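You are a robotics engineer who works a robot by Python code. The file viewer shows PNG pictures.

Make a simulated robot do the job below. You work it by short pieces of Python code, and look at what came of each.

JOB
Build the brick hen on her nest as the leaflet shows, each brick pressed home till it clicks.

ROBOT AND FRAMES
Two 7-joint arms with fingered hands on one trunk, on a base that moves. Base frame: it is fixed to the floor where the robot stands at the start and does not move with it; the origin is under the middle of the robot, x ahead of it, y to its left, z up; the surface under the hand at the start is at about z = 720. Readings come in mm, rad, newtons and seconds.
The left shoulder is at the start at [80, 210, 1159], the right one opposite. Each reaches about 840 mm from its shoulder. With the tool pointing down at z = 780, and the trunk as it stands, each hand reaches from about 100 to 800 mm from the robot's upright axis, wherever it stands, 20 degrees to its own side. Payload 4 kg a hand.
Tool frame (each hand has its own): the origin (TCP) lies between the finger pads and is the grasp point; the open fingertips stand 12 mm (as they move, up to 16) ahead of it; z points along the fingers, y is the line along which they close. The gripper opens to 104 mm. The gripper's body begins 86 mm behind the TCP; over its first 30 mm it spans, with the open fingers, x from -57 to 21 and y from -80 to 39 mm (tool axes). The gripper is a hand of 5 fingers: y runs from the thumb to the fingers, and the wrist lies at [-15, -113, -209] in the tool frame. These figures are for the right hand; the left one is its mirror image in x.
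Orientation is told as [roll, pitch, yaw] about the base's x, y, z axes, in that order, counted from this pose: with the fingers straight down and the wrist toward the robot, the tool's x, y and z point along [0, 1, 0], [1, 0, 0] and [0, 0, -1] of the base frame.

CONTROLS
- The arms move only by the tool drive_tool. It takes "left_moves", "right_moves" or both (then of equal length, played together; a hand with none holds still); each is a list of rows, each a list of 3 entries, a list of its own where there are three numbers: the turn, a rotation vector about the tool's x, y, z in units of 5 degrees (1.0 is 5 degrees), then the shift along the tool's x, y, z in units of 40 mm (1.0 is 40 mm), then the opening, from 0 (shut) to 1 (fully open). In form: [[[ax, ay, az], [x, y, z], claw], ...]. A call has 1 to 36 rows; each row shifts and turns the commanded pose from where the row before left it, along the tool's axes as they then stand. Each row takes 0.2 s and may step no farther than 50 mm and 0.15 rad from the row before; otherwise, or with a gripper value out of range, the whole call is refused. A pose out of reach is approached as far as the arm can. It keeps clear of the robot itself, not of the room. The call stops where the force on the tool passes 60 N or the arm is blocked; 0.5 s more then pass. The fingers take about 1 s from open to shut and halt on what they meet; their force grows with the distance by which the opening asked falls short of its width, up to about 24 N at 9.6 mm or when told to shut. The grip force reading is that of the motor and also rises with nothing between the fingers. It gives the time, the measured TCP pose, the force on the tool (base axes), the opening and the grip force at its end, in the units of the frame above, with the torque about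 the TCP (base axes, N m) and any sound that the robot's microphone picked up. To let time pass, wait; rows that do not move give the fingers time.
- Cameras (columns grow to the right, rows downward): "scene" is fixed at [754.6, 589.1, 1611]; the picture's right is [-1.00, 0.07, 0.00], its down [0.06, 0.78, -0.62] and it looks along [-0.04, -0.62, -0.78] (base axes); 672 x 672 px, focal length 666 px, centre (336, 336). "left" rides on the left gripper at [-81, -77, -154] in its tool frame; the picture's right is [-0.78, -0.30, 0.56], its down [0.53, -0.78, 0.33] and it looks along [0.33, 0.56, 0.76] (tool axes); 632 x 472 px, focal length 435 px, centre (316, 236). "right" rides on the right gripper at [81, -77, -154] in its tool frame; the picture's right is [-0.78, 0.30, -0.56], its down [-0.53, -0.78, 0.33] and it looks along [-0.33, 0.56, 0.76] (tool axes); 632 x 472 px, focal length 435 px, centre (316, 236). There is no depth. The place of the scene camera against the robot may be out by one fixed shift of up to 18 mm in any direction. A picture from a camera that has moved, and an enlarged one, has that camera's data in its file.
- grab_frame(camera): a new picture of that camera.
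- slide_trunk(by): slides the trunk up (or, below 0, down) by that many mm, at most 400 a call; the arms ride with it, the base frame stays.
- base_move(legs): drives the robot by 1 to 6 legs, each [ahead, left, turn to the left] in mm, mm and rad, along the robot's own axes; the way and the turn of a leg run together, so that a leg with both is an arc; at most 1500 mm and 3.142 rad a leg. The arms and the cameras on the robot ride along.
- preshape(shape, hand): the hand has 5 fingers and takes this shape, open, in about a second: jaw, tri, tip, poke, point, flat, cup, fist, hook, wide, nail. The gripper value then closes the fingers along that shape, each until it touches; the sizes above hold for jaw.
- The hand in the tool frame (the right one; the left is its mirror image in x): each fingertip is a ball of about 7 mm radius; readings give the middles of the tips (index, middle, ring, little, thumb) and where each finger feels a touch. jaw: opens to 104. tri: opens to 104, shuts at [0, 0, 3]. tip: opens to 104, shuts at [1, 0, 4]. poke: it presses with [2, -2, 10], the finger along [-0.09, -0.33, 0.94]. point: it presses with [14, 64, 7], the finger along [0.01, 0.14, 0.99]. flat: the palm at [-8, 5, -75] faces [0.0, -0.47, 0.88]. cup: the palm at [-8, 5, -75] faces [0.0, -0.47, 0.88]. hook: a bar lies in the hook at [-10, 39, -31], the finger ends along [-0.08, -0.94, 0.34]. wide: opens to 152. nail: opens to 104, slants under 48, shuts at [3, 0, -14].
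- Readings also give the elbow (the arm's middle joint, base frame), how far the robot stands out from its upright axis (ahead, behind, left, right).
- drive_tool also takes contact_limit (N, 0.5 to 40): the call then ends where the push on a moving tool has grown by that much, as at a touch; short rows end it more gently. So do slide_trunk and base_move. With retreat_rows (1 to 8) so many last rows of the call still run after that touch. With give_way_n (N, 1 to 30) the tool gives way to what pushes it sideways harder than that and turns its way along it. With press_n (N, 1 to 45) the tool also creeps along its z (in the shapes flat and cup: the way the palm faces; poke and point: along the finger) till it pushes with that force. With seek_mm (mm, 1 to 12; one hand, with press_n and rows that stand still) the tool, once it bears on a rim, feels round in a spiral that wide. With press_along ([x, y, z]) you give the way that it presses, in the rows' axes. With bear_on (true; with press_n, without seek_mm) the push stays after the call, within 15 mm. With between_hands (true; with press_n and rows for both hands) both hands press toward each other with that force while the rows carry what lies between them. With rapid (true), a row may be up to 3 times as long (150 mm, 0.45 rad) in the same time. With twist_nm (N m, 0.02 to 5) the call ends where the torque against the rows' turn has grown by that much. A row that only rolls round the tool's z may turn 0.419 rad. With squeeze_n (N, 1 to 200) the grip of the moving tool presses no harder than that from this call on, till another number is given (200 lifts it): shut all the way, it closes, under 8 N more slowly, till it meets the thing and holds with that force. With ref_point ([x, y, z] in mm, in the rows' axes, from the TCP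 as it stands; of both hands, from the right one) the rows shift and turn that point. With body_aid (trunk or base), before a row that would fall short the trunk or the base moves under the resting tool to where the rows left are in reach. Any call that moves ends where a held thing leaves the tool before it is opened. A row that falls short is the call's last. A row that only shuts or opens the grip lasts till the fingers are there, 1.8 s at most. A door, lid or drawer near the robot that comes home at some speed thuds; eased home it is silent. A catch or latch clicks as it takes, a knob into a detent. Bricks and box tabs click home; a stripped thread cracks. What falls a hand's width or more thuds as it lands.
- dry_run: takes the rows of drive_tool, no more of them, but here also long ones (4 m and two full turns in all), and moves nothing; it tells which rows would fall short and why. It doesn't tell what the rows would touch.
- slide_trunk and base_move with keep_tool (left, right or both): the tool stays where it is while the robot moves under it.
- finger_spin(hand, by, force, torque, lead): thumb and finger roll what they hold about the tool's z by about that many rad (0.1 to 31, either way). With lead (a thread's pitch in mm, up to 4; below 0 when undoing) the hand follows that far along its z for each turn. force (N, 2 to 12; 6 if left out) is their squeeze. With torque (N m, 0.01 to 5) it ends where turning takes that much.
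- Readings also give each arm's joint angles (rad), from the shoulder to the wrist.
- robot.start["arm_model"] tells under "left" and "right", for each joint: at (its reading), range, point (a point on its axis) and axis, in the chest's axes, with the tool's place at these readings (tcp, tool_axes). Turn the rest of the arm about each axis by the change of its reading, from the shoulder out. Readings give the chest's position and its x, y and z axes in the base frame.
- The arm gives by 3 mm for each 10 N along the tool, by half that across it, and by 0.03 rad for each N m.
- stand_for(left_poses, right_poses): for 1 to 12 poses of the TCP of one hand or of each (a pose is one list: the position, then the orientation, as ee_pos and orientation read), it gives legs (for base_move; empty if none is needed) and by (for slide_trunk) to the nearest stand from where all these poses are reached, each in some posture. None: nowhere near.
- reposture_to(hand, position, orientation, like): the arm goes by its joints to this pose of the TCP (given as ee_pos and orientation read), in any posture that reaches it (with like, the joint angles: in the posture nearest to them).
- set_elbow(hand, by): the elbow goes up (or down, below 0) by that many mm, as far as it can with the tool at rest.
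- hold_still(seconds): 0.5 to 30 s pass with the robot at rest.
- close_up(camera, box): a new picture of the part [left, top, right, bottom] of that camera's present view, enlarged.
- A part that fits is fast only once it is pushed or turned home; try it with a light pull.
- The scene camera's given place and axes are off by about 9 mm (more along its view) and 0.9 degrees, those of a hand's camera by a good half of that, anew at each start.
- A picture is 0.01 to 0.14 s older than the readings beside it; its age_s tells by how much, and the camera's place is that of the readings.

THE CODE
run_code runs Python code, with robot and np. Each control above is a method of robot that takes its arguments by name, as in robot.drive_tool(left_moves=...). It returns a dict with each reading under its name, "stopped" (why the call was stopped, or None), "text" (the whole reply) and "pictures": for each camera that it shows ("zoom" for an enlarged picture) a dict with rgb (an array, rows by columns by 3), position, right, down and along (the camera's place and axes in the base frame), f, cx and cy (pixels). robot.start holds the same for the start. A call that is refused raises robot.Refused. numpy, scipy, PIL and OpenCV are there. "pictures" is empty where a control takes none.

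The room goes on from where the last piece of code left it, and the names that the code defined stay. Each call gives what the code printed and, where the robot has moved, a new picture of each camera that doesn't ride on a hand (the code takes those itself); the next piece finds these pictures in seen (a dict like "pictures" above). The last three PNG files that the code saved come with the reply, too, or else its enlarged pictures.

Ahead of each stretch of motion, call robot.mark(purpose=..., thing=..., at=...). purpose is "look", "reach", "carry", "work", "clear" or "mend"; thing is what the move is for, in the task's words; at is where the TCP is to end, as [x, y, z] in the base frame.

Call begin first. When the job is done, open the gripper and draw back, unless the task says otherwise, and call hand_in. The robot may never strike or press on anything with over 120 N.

Request:
begin()

```text
The code runs in /workdir/runs/start0.
t: 0.0
left_ee_pos: [446.8, 219.5, 944.8]
left_orientation: [0.0, 0.002, 0.0]
left_ft_force: [0.0, 0.6, 0.2]
left_moment: [-0.01, 0.02, 0.0]
left_width: 103.5
left_gripper_force: 0.1
left_shape: jaw
left_fingertips: [[-6.1, 57.6, 3.6], [10.7, 59.0, 4.2], [27.9, 60.3, -0.7], [42.7, 57.0, -19.1], [-0.3, -59.6, 1.7]]
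left_joint angles: [0.052, 0.483, 0.054, 2.143, 0.044, -1.983, -0.077]
left_elbow: [205.1, 211.1, 883.5]
right_ee_pos: [481.7, -220.7, 899.5]
right_orientation: [0.0, 0.001, 0.0]
right_ft_force: [0.6, 0.6, 0.0]
right_moment: [-0.03, 0.02, 0.0]
right_width: 103.6
right_gripper_force: 0.2
right_shape: jaw
right_fingertips: [[5.7, 57.9, 3.5], [-11.5, 59.3, 3.8], [-27.8, 59.2, -0.4], [-43.0, 56.9, -19.1], [0.2, -59.1, 2.0]]
right_joint angles: [0.024, 0.401, 0.073, 1.998, 0.033, -1.754, -0.086]
right_elbow: [176.8, -210.9, 877.8]
trunk travel left (down, up): [-534.0, 306.0]
robot x, y, heading: [-1.3, 0.3, 0.001]
stands out: [557.0, 270.0, 283.0, 283.0]
chest position: [1.5, -0.8, 1158.6]
chest axes: [[1.0, 0.0, -0.0022], [0.0, 1.0, 0.0], [0.0022, 0.0, 1.0]]
at 0 s; pictures: scene
```

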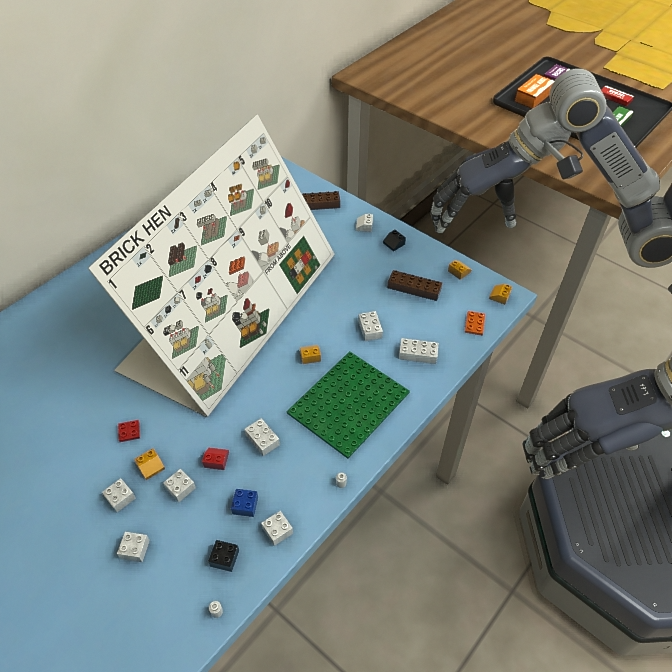

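```python
from PIL import Image
import os, json
print(robot.start.keys())
print({k:(v if k!='rgb' else v.shape) for k,v in robot.start['pictures']['scene'].items()})
def save(p,name):
    Image.fromarray(np.asarray(p['rgb']).astype(np.uint8)).save(name)
r=robot.close_up(camera='scene',box=[80,110,350,420])
print(r['text']); z=r['pictures']['zoom']; print({k:(v if k!='rgb' else v.shape) for k,v in z.items()})
save(z,'leaf.png')
for c in ['left','right']:
    r=robot.grab_frame(camera=c); p=r['pictures'][c]; save(p,c+'0.png'); print({k:(v if k!='rgb' else v.shape) for k,v in p.items()})
```

```text
dict_keys(['stopped', 'text', 't', 'left_ee_pos', 'left_orientation', 'left_ft_force', 'left_moment', 'left_width', 'left_gripper_force', 'left_shape', 'left_fingertips', 'left_joint angles', 'left_elbow', 'right_ee_pos', 'right_orientation', 'right_ft_force', 'right_moment', 'right_width', 'right_gripper_force', 'right_shape', 'right_fingertips', 'right_joint angles', 'right_elbow', 'trunk travel left (down, up)', 'robot x, y, heading', 'stands out', 'chest position', 'chest axes', 'pictures', 'arm_model'])
{'position': array([ 754.6,  589.1, 1611. ]), 'right': array([-0.9975,  0.0705,  0.    ]), 'down': array([ 0.0552,  0.7806, -0.6226]), 'along': array([-0.0439, -0.621 , -0.7826]), 'f': 665.7, 'cx': 336.0, 'cy': 336.0, 'age_s': 0.03, 'rgb': (672, 672, 3)}
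2.17 times; it has an f, cx and cy of its own
{'position': array([ 754.6,  589.1, 1611. ]), 'right': array([-0.9975,  0.0705,  0.    ]), 'down': array([ 0.0552,  0.7806, -0.6226]), 'along': array([-0.0439, -0.621 , -0.7826]), 'f': 1443.1, 'cx': 598.3, 'cy': 489.9, 'age_s': 0.03, 'rgb': (672, 672, 3)}
{'position': array([ 369.6,  137.2, 1098.7]), 'right': array([-0.2964, -0.7762, -0.5566]), 'down': array([-0.7772,  0.5347, -0.3317]), 'along': array([ 0.555 ,  0.3342, -0.7617]), 'f': 435.2, 'cx': 316.0, 'cy': 236.0, 'age_s': 0.031, 'rgb': (472, 632, 3)}
{'position': array([ 404. , -139.5, 1051.9]), 'right': array([ 0.2957, -0.7755,  0.5578]), 'down': array([-0.7781, -0.5343, -0.3304]), 'along': array([ 0.5543, -0.3364, -0.7614]), 'f': 435.2, 'cx': 316.0, 'cy': 236.0, 'age_s': 0.037, 'rgb': (472, 632, 3)}
at 0 s; pictures: leaf.png, left0.png, right0.png
```

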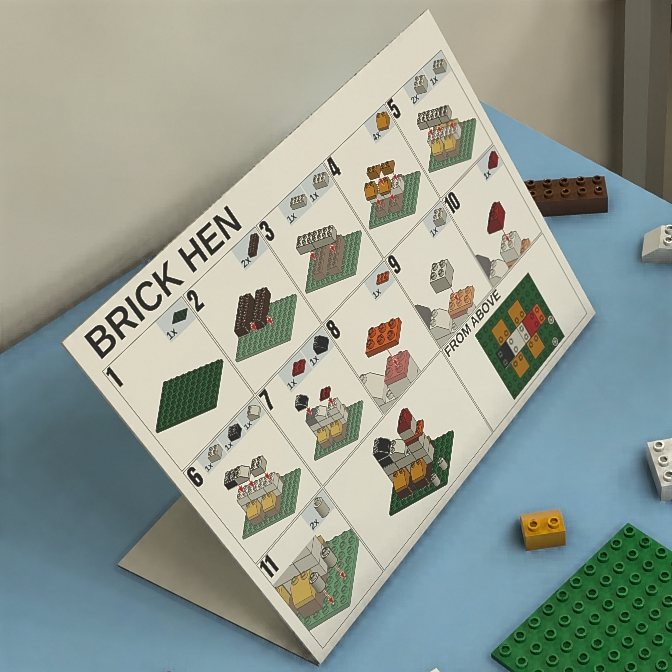

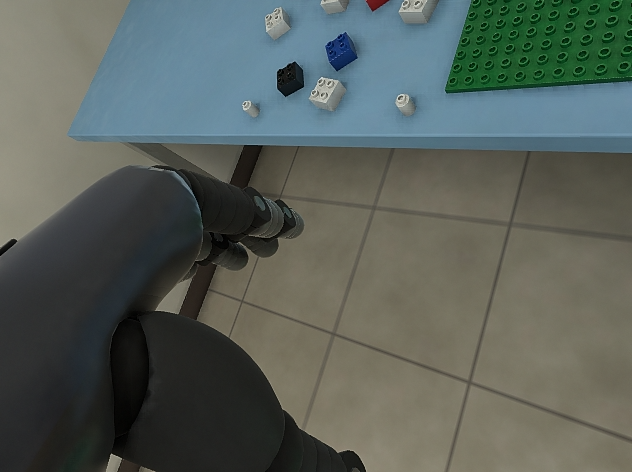

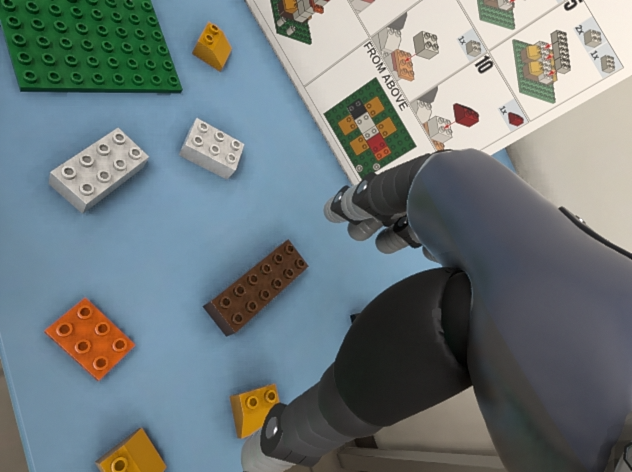

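```python
import cv2
S0=robot.start['pictures']['scene']
def zoom(cam,box):
    r=robot.close_up(camera=cam,box=[int(b) for b in box]); return r['pictures']['zoom']
def mosaic(cam,box,base,tile=112,sc=6,pad=6):
    x0,y0,x1,y1=box
    W=(x1-x0)*sc;H=(y1-y0)*sc
    out=np.zeros((H,W,3),np.float32);wt=np.zeros((H,W,1),np.float32)
    bh,bw=base['rgb'].shape[:2]
    th=int(tile*bh/bw)
    for y in range(y0,y1,th-2*pad):
        for x in range(x0,x1,tile-2*pad):
            xa=min(max(0,x-pad),bw-tile);ya=min(max(0,y-pad),bh-th)
            z=zoom(cam,[xa,ya,xa+tile,ya+th])
            k=z['f']/base['f']
            # zoom px u -> base px (u-cx)/k+cx0 -> mosaic
            a=sc/k
            M=np.array([[a,0,((0.5-z['cx'])/k+base['cx']-x0)*sc-0.5],[0,a,((0.5-z['cy'])/k+base['cy']-y0)*sc-0.5]])
            im=np.asarray(z['rgb']).astype(np.float32)
            w=np.ones(im.shape[:2],np.float32);w[:3]=w[-3:]=1e-3;w[:,:3]=w[:,-3:]=1e-3
            wi=cv2.warpAffine(w,M,(W,H))[...,None]
            out+=cv2.warpAffine(im,M,(W,H),flags=cv2.INTER_CUBIC,borderMode=cv2.BORDER_REPLICATE)*wi;wt+=wi
    out=np.clip(out/np.maximum(wt,1e-6),0,255).astype(np.uint8)
    p=dict(base);p['rgb']=out;p['f']=base['f']*sc;p['cx']=(base['cx']-x0)*sc;p['cy']=(base['cy']-y0)*sc
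    return p
M0=mosaic('scene',[70,100,560,640],S0)
save(M0,'mosaic0.png')
print(M0['rgb'].shape)
src=(np.array([[89,268],[259,115],[335,255],[207,416]],np.float32)-[70,100])*6
dst=np.array([[0,0],[2100,0],[2100,1500],[0,1500]],np.float32)
Hm=cv2.getPerspectiveTransform(src.astype(np.float32),dst)
L=cv2.warpPerspective(M0['rgb'],Hm,(2100,1500),flags=cv2.INTER_CUBIC)
Image.fromarray(L).save('leaf_rect.png')
```

```text
(3240, 2940, 3)
at 0 s; pictures: none, as the robot has not moved
```

View /workdir/runs/start0/leaf_rect.png

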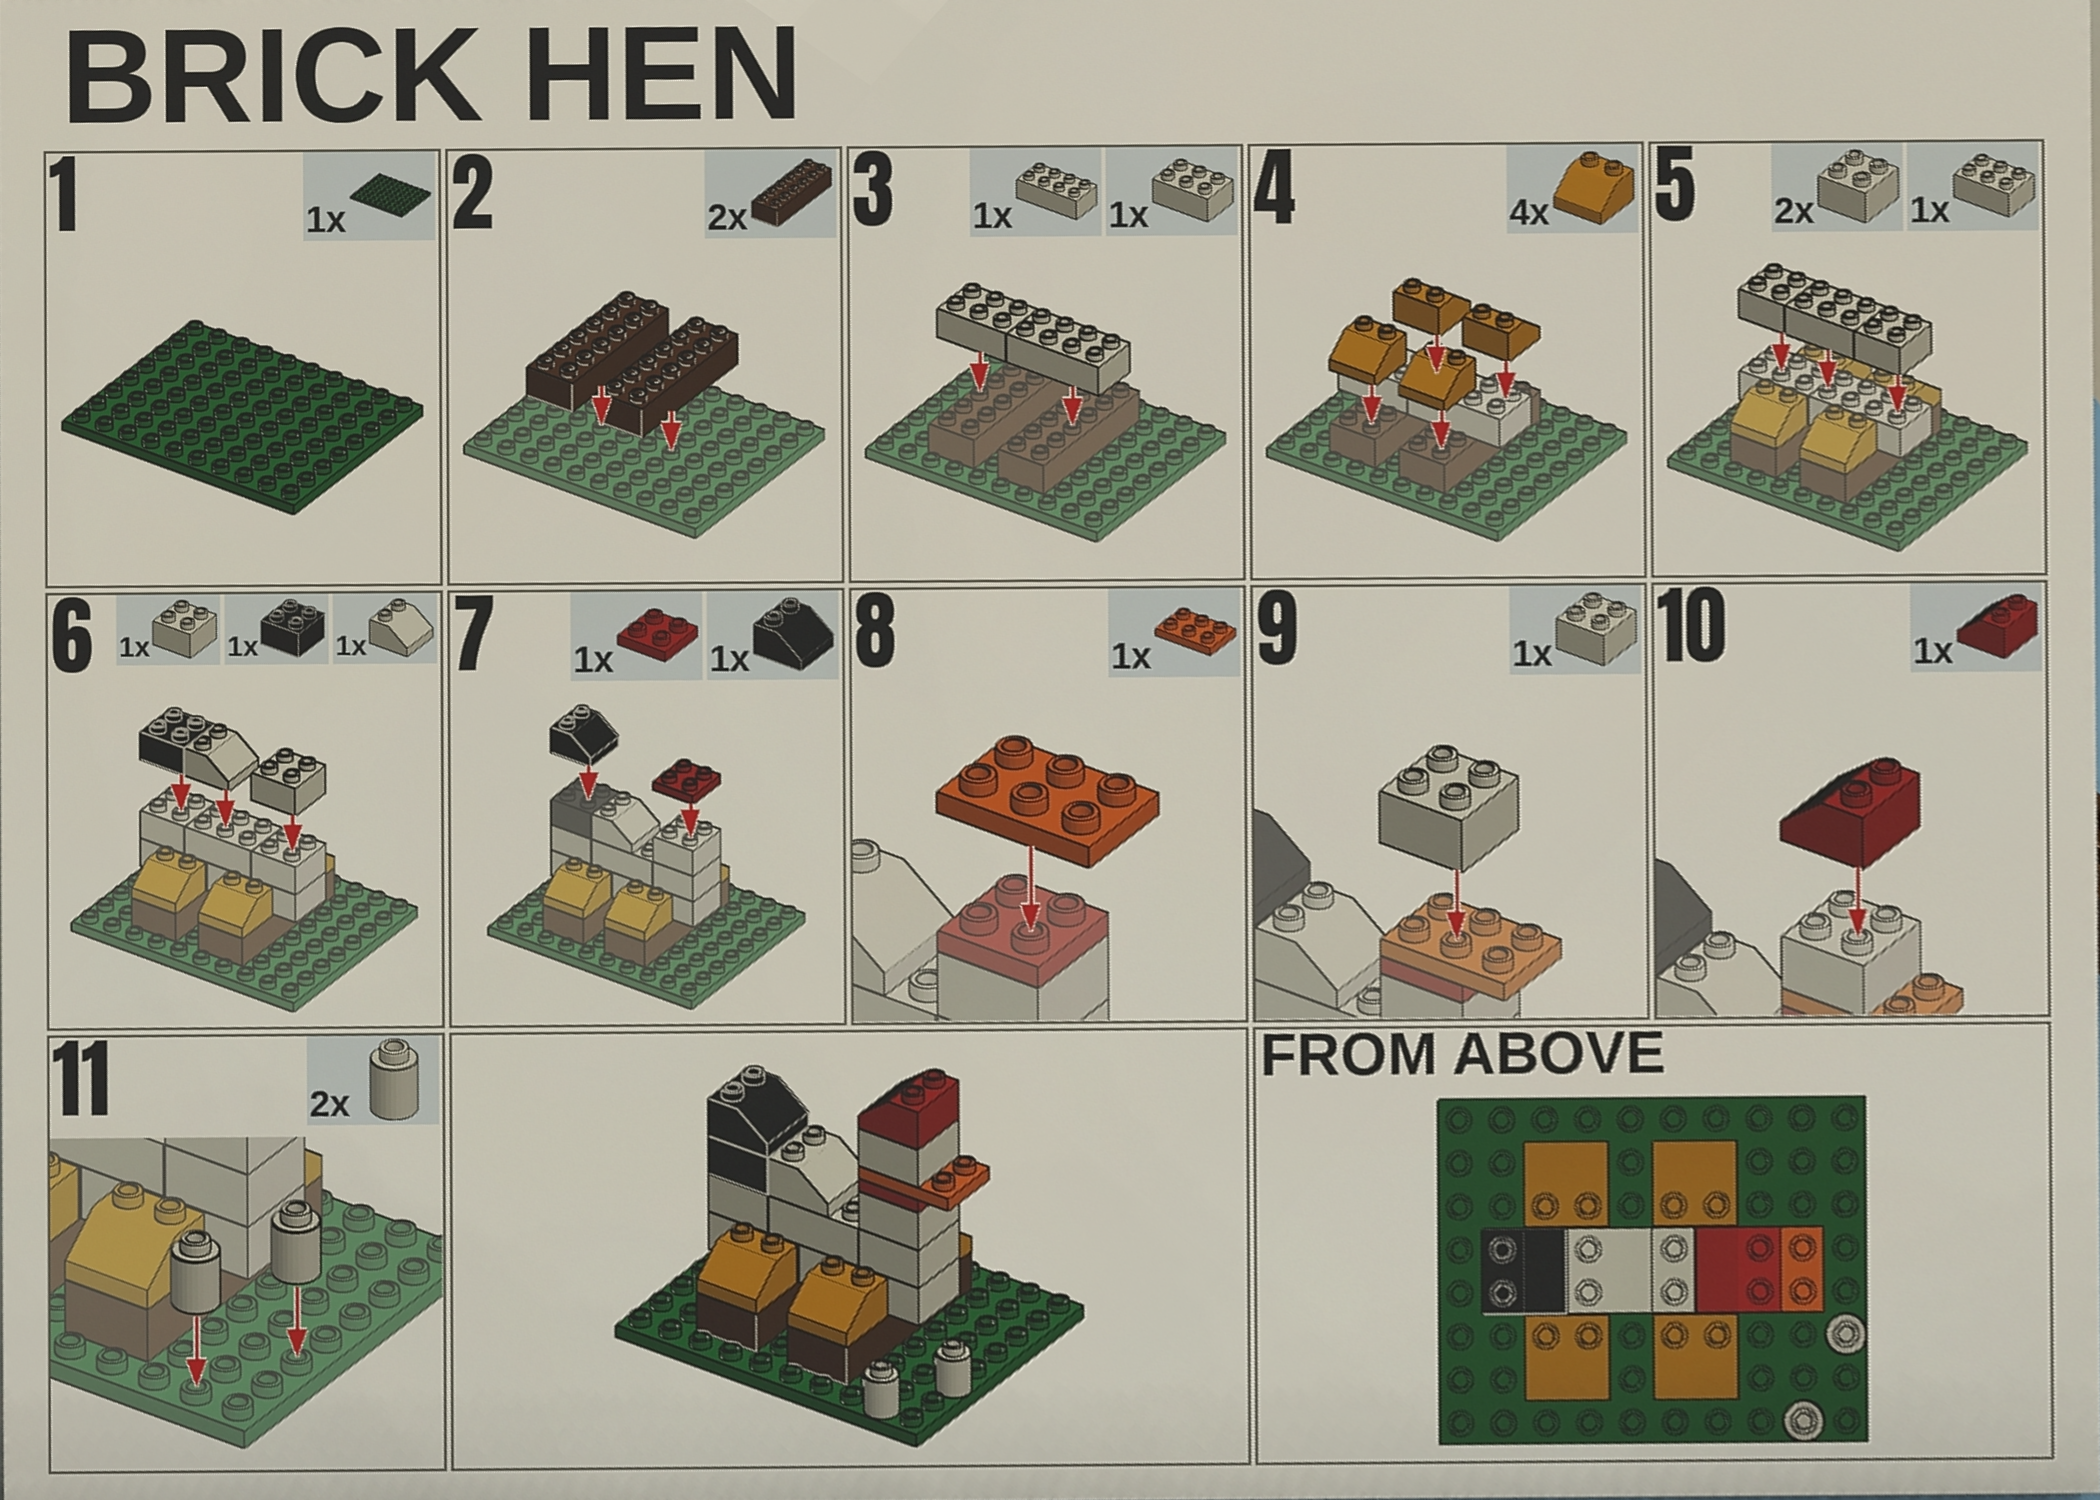

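View /workdir/runs/start0/mosaic0.png

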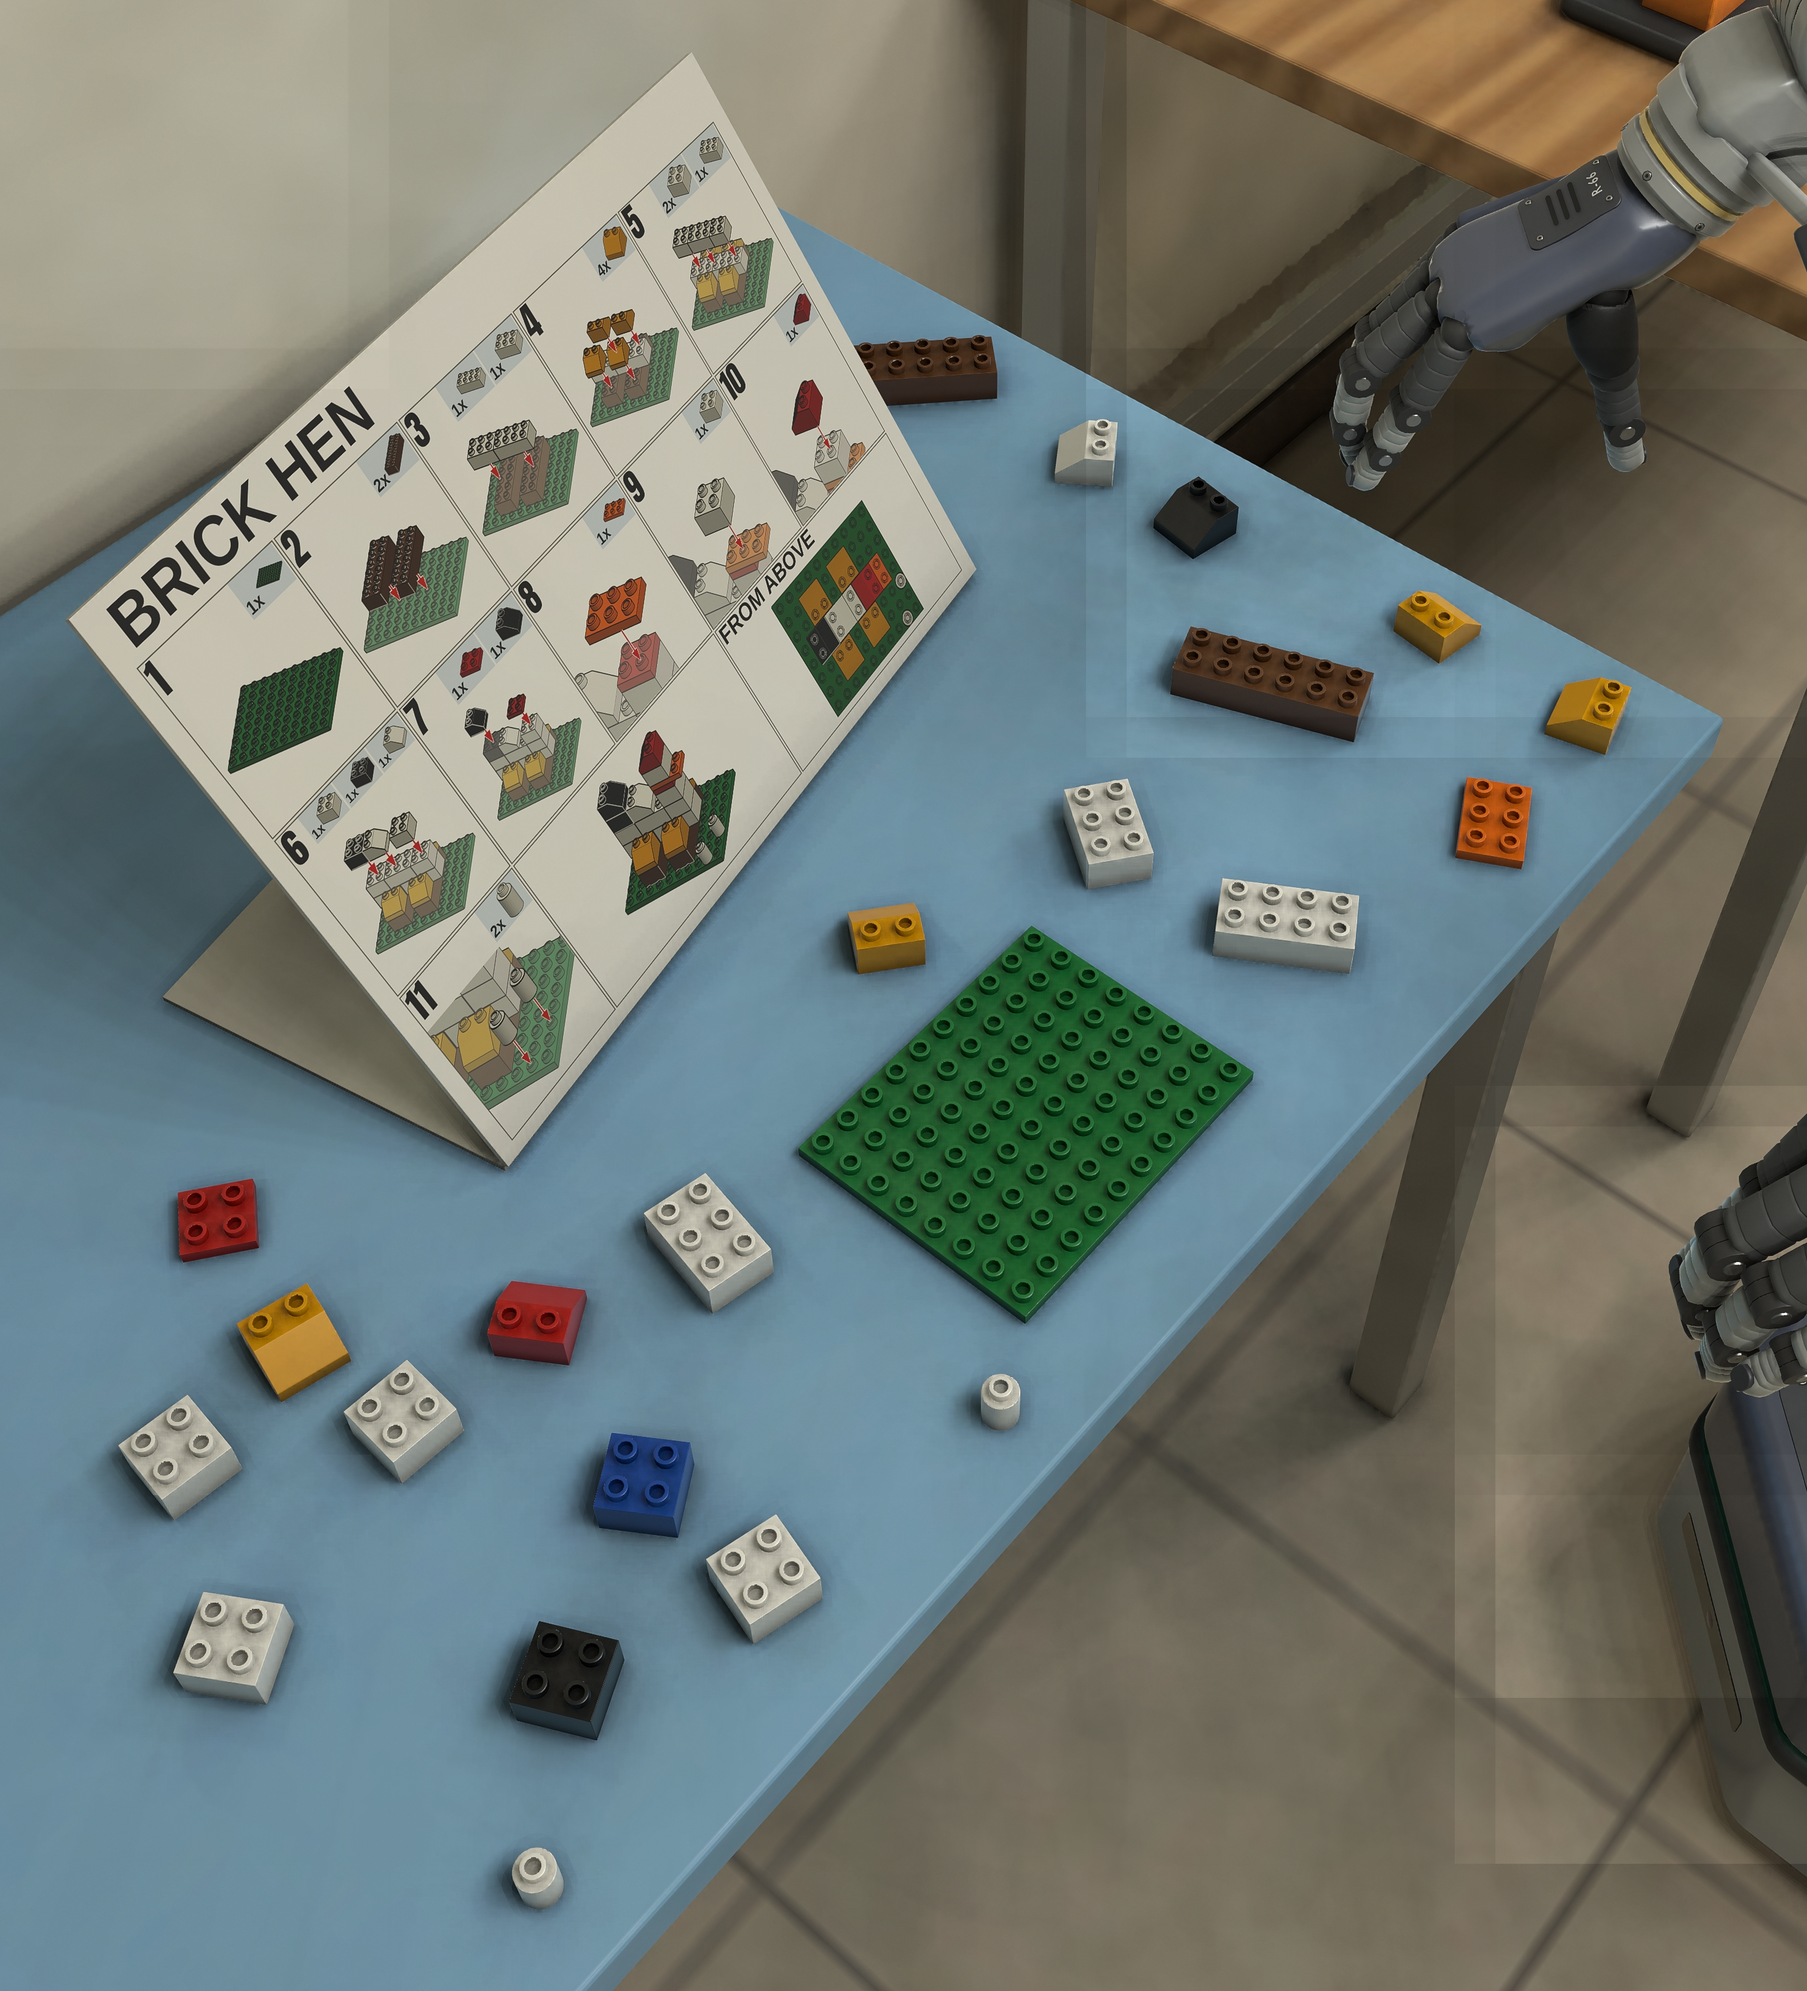

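```python
dst2=dst*2
Hm=cv2.getPerspectiveTransform(src.astype(np.float32),dst2)
L=cv2.warpPerspective(M0['rgb'],Hm,(4200,3000),flags=cv2.INTER_CUBIC)
Image.fromarray(L[280:1160,880:2500]).save('a.png')
Image.fromarray(L[280:1160,2480:4100]).save('b.png')
Image.fromarray(L[1170:2060,80:1700]).save('c.png')
```

```text
at 0 s; pictures: a.png, b.png, c.png
```

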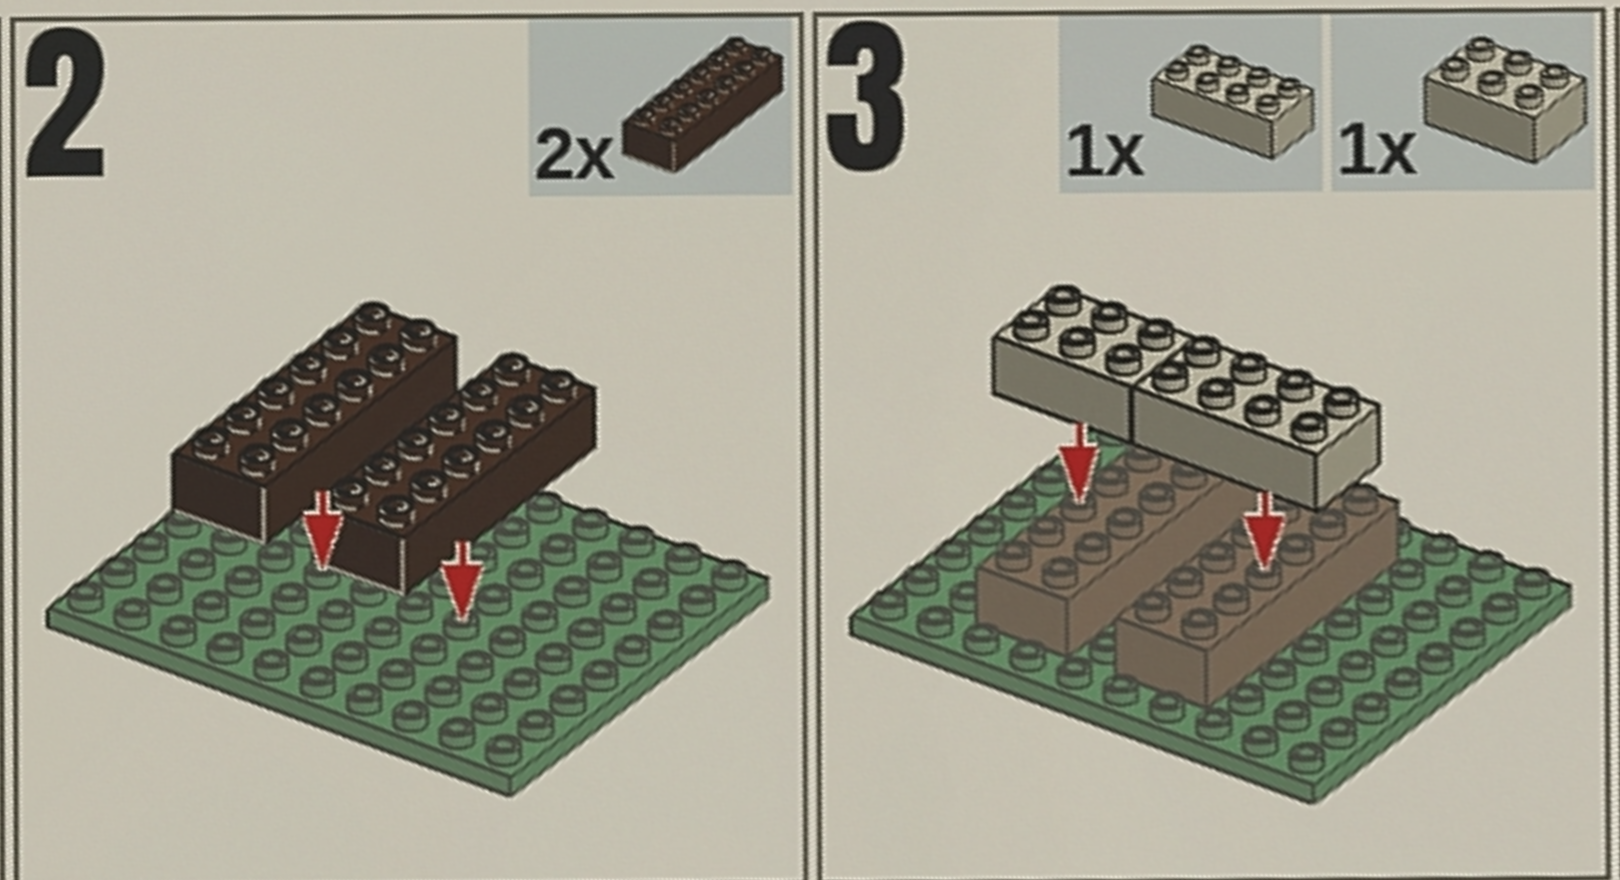

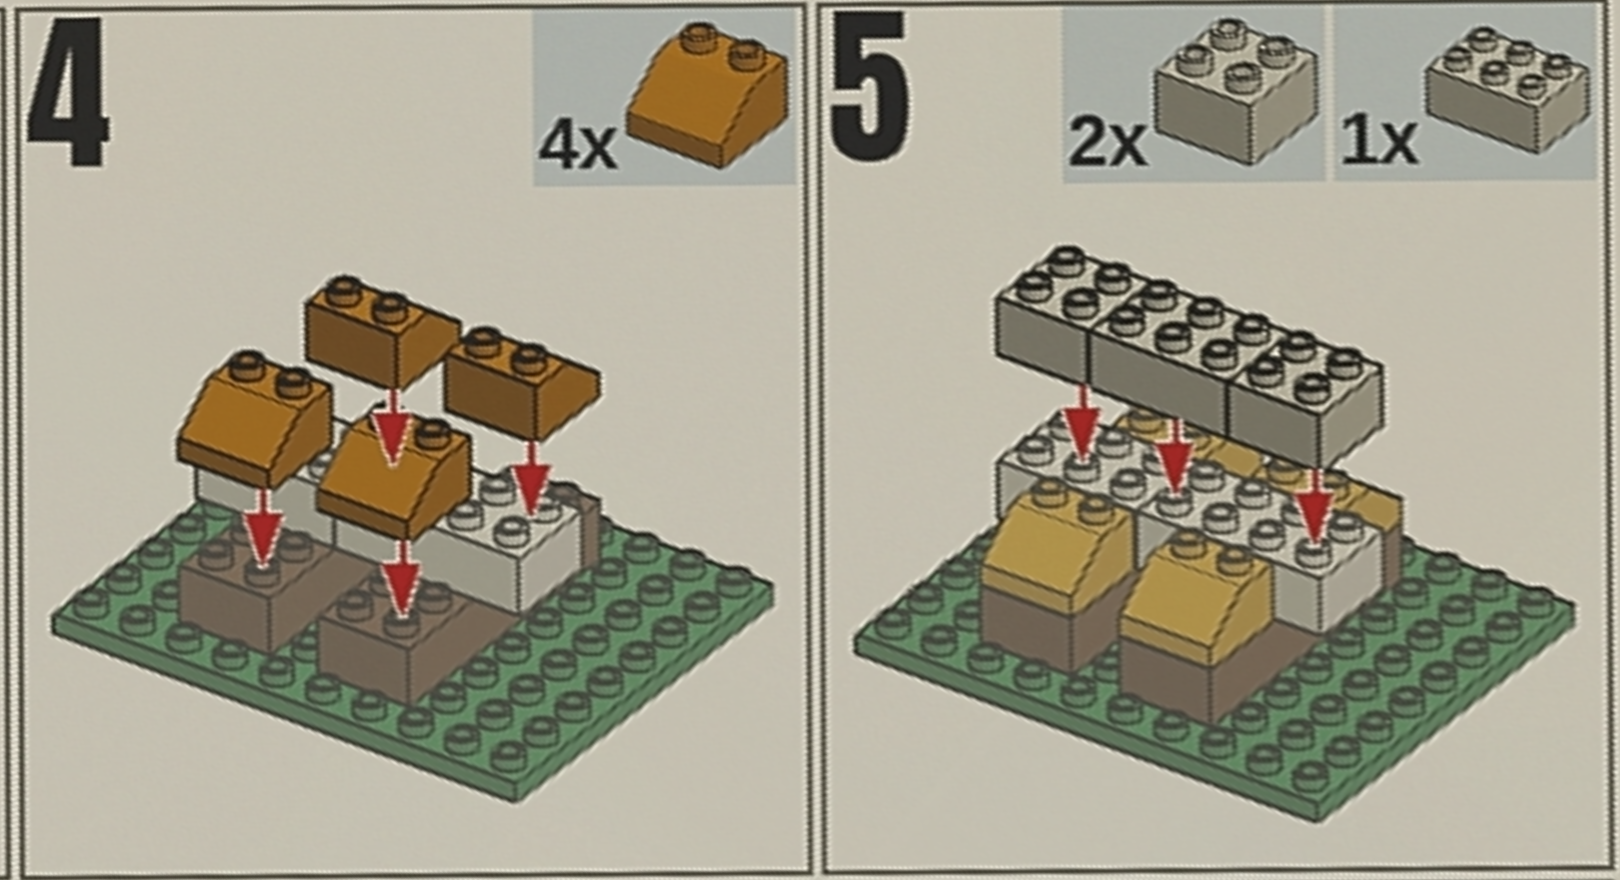

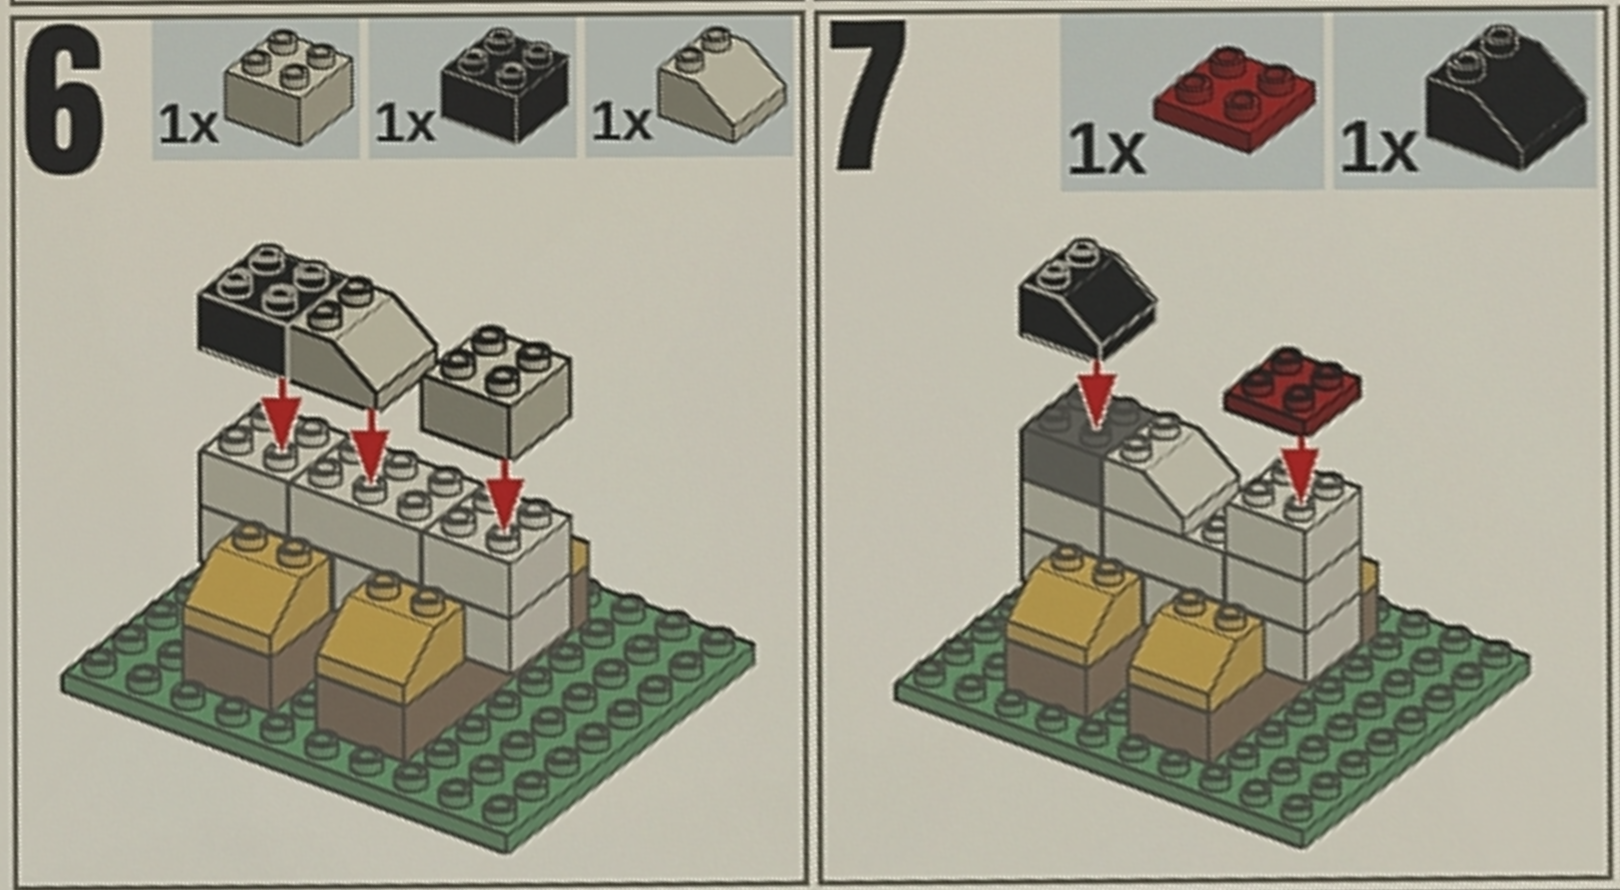

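```python
from scipy.spatial.transform import Rotation as Rot
from scipy.optimize import least_squares
np.set_printoptions(precision=2,suppress=True,linewidth=160)
def ray(p,uv):
    uv=np.atleast_2d(np.asarray(uv,float))
    return (uv[:,:1]-p['cx'])/p['f']*p['right']+(uv[:,1:]-p['cy'])/p['f']*p['down']+p['along']
def bp(p,uv,z):
    d=ray(p,uv); t=(z-p['position'][2])/d[:,2]; return p['position']+d*t[:,None]
def proj(p,X):
    X=np.atleast_2d(X)-p['position']; w=X@p['along']
    return np.stack([p['cx']+p['f']*(X@p['right'])/w,p['cy']+p['f']*(X@p['down'])/w],1)
k=2940/1829
pc=np.array([[833,1156],[1046,951],[1245,1082],[1036,1304]])*k
P=bp(M0,pc,730);print(P)
for i in range(4): print(np.linalg.norm(P[i]-P[(i+1)%4]))
def topview(p,z,xr,yr,s):
    xs=np.arange(xr[1],xr[0],-1/s);ys=np.arange(yr[1],yr[0],-1/s)
    X=np.stack(list(np.meshgrid(xs,ys,indexing='ij'))+[np.full((len(xs),len(ys)),z)],-1)
    uv=proj(p,X.reshape(-1,3)).reshape(len(xs),len(ys),2).astype(np.float32)-0.5
    return cv2.remap(np.asarray(p['rgb']),uv[...,0],uv[...,1],cv2.INTER_LINEAR)
T=topview(M0,730,(300,1200),(-600,500),1.2)
for x in range(300,1201,100):
    cv2.line(T,(0,int((1200-x)*1.2)),(2000,int((1200-x)*1.2)),(255,255,0),1);cv2.putText(T,str(x),(2,int((1200-x)*1.2)-2),0,0.5,(255,255,0))
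for y in range(-600,501,100):
    cv2.line(T,(int((500-y)*1.2),0),(int((500-y)*1.2),2000),(255,255,0),1);cv2.putText(T,str(y),(int((500-y)*1.2)+2,14),0,0.5,(255,255,0))
Image.fromarray(T).save('top.png')
print(robot.start['arm_model'])
```

```text
[[781.91  31.32 730.  ]
 [684.5  -68.73 730.  ]
 [605.85   6.68 730.  ]
 [703.24 106.41 730.  ]]
139.64006148453223
108.96715766854238
139.38337029593345
108.75164716691424
{'left': {'at': [0.05271, 0.48346, 0.05393, 2.14309, 0.04433, -1.982, -0.07767], 'range': [[-1.8675, 1.8675], [-1.15192, 2.16421], [-2.56563, 2.56563], [0.03491, 2.56563], [-2.86234, 2.86234], [-2.00713, 2.00713], [-3.00197, 3.00197]], 'point': [[77.3, 210.0, 70.3], [77.4, 210.0, 0.3], [119.4, 212.2, -79.3], [199.7, 215.3, -274.4], [229.0, 220.7, -180.9], [328.3, 235.2, -3.3], [370.6, 235.1, -59.1]], 'axis': [[-0.0022, 0.0, 1.0], [0.0526, -0.9986, 0.0001], [-0.4662, -0.0245, 0.8844], [0.1002, -0.9946, 0.0253], [-0.4864, -0.0711, -0.8708], [0.0616, -0.997, 0.047], [-0.6045, 0.0003, 0.7966]], 'slides': [False, False, False, False, False, False, False], 'tcp': [442.4, 220.1, -212.1], 'tool_axes': [[0.0002, 1.0, -0.0002], [1.0, -0.0002, 0.0033], [0.0033, -0.0002, -1.0]]}, 'right': {'at': [0.02531, 0.40073, 0.074, 1.99875, 0.03368, -1.7544, -0.0857], 'range': [[-1.8675, 1.8675], [-1.15192, 2.16421], [-2.56563, 2.56563], [0.03491, 2.56563], [-2.86234, 2.86234], [-2.00713, 2.00713], [-3.00197, 3.00197]], 'point': [[77.3, -210.0, 70.3], [77.4, -210.0, 0.3], [112.7, -210.9, -82.5], [176.7, -211.0, -283.5], [226.3, -218.1, -199.2], [363.0, -235.3, -48.7], [405.3, -235.3, -104.5]], 'axis': [[0.0022, 0.0, -1.0], [-0.0253, -0.9997, -0.0001], [0.3921, -0.0099, -0.9199], [-0.0931, -0.9952, -0.029], [0.67, -0.0842, 0.7376], [-0.0683, -0.9963, -0.0517], [0.6046, -0.0001, -0.7966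]], 'slides': [False, False, False, False, False, False, False], 'tcp': [477.2, -220.3, -257.6], 'tool_axes': [[0.0001, 1.0, 0.0], [1.0, -0.0001, 0.0034], [0.0034, 0.0, -1.0]]}}
at 0 s; pictures: top.png
```

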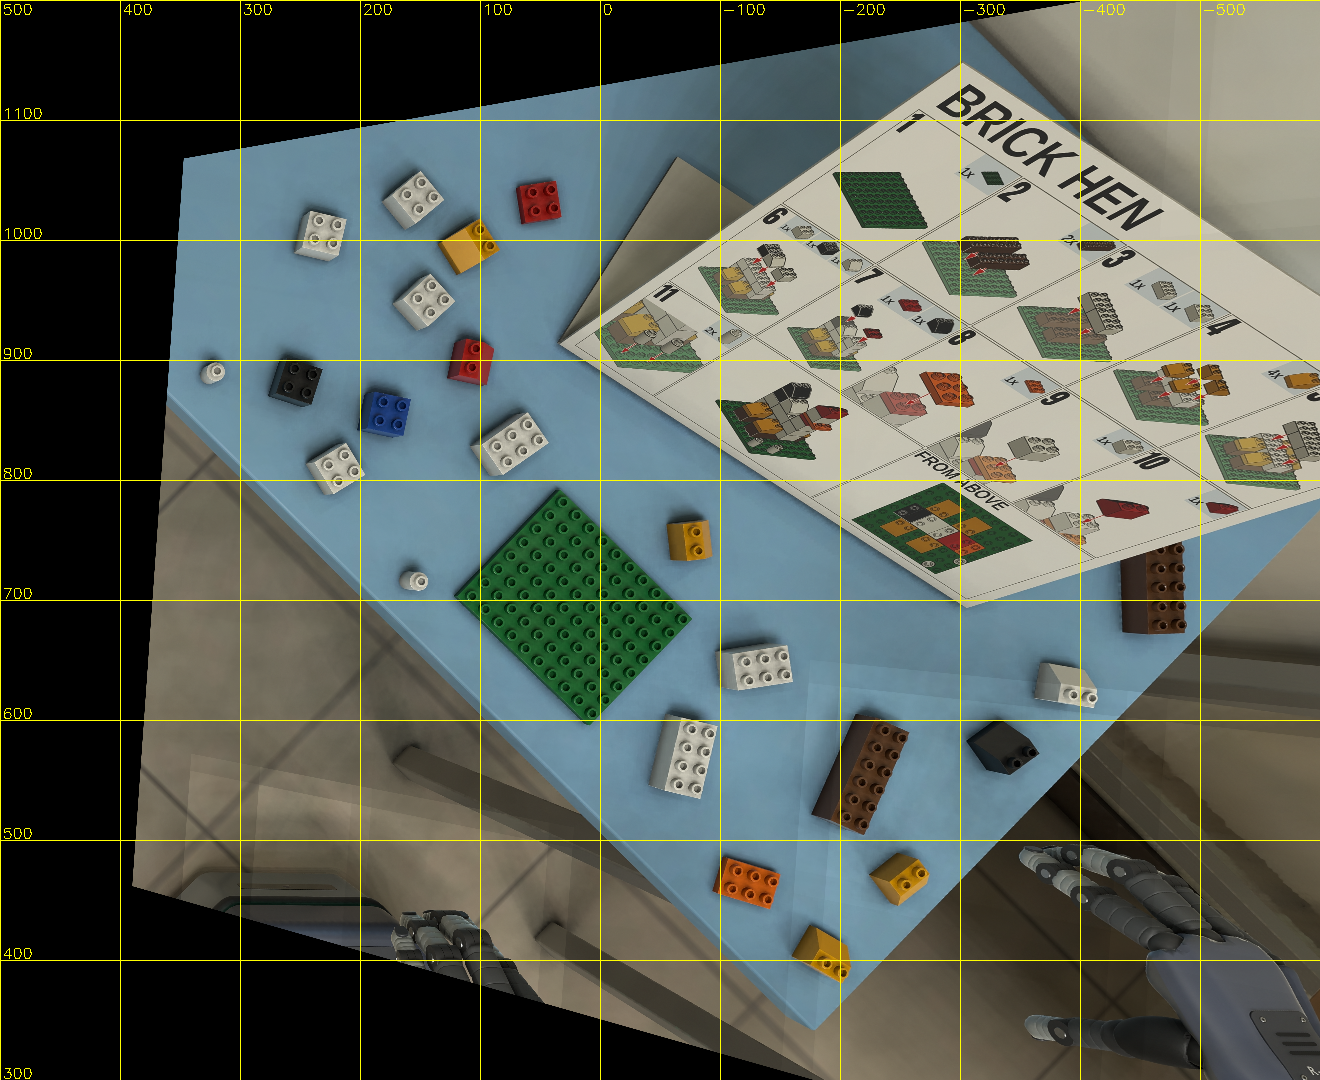

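```python
R0=robot.grab_frame(camera='right');print(R0.keys());R0p=R0['pictures']['right']
L0p=robot.grab_frame(camera='left')['pictures']['left']
MR0=mosaic('right',[0,0,340,472],R0p,tile=106)
ML0=mosaic('left',[220,0,632,130],L0p,tile=106)
save(MR0,'MR0.png');save(ML0,'ML0.png')
z=zoom('right',[40,115,160,215]);save(z,'a.png');print({k:(v if k!='rgb' else v.shape) for k,v in z.items()})
z=zoom('left',[430,10,550,110]);save(z,'b.png')
z=zoom('scene',[290,370,350,430]);save(z,'c.png');print({k:(v if k!='rgb' else v.shape) for k,v in z.items()})
```

```text
dict_keys(['stopped', 'text', 'taken', 'pictures'])
{'position': array([ 404. , -139.5, 1051.9]), 'right': array([ 0.3 , -0.78,  0.56]), 'down': array([-0.78, -0.53, -0.33]), 'along': array([ 0.55, -0.34, -0.76]), 'f': 2054.3, 'cx': 1335.5, 'cy': 571.1, 'age_s': 0.037, 'rgb': (472, 632, 3)}
{'position': array([ 754.6,  589.1, 1611. ]), 'right': array([-1.  ,  0.07,  0.  ]), 'down': array([ 0.06,  0.78, -0.62]), 'along': array([-0.04, -0.62, -0.78]), 'f': 7455.9, 'cx': 515.2, 'cy': -380.8, 'age_s': 0.03, 'rgb': (672, 672, 3)}
at 0 s; pictures: a.png, b.png, c.png
```

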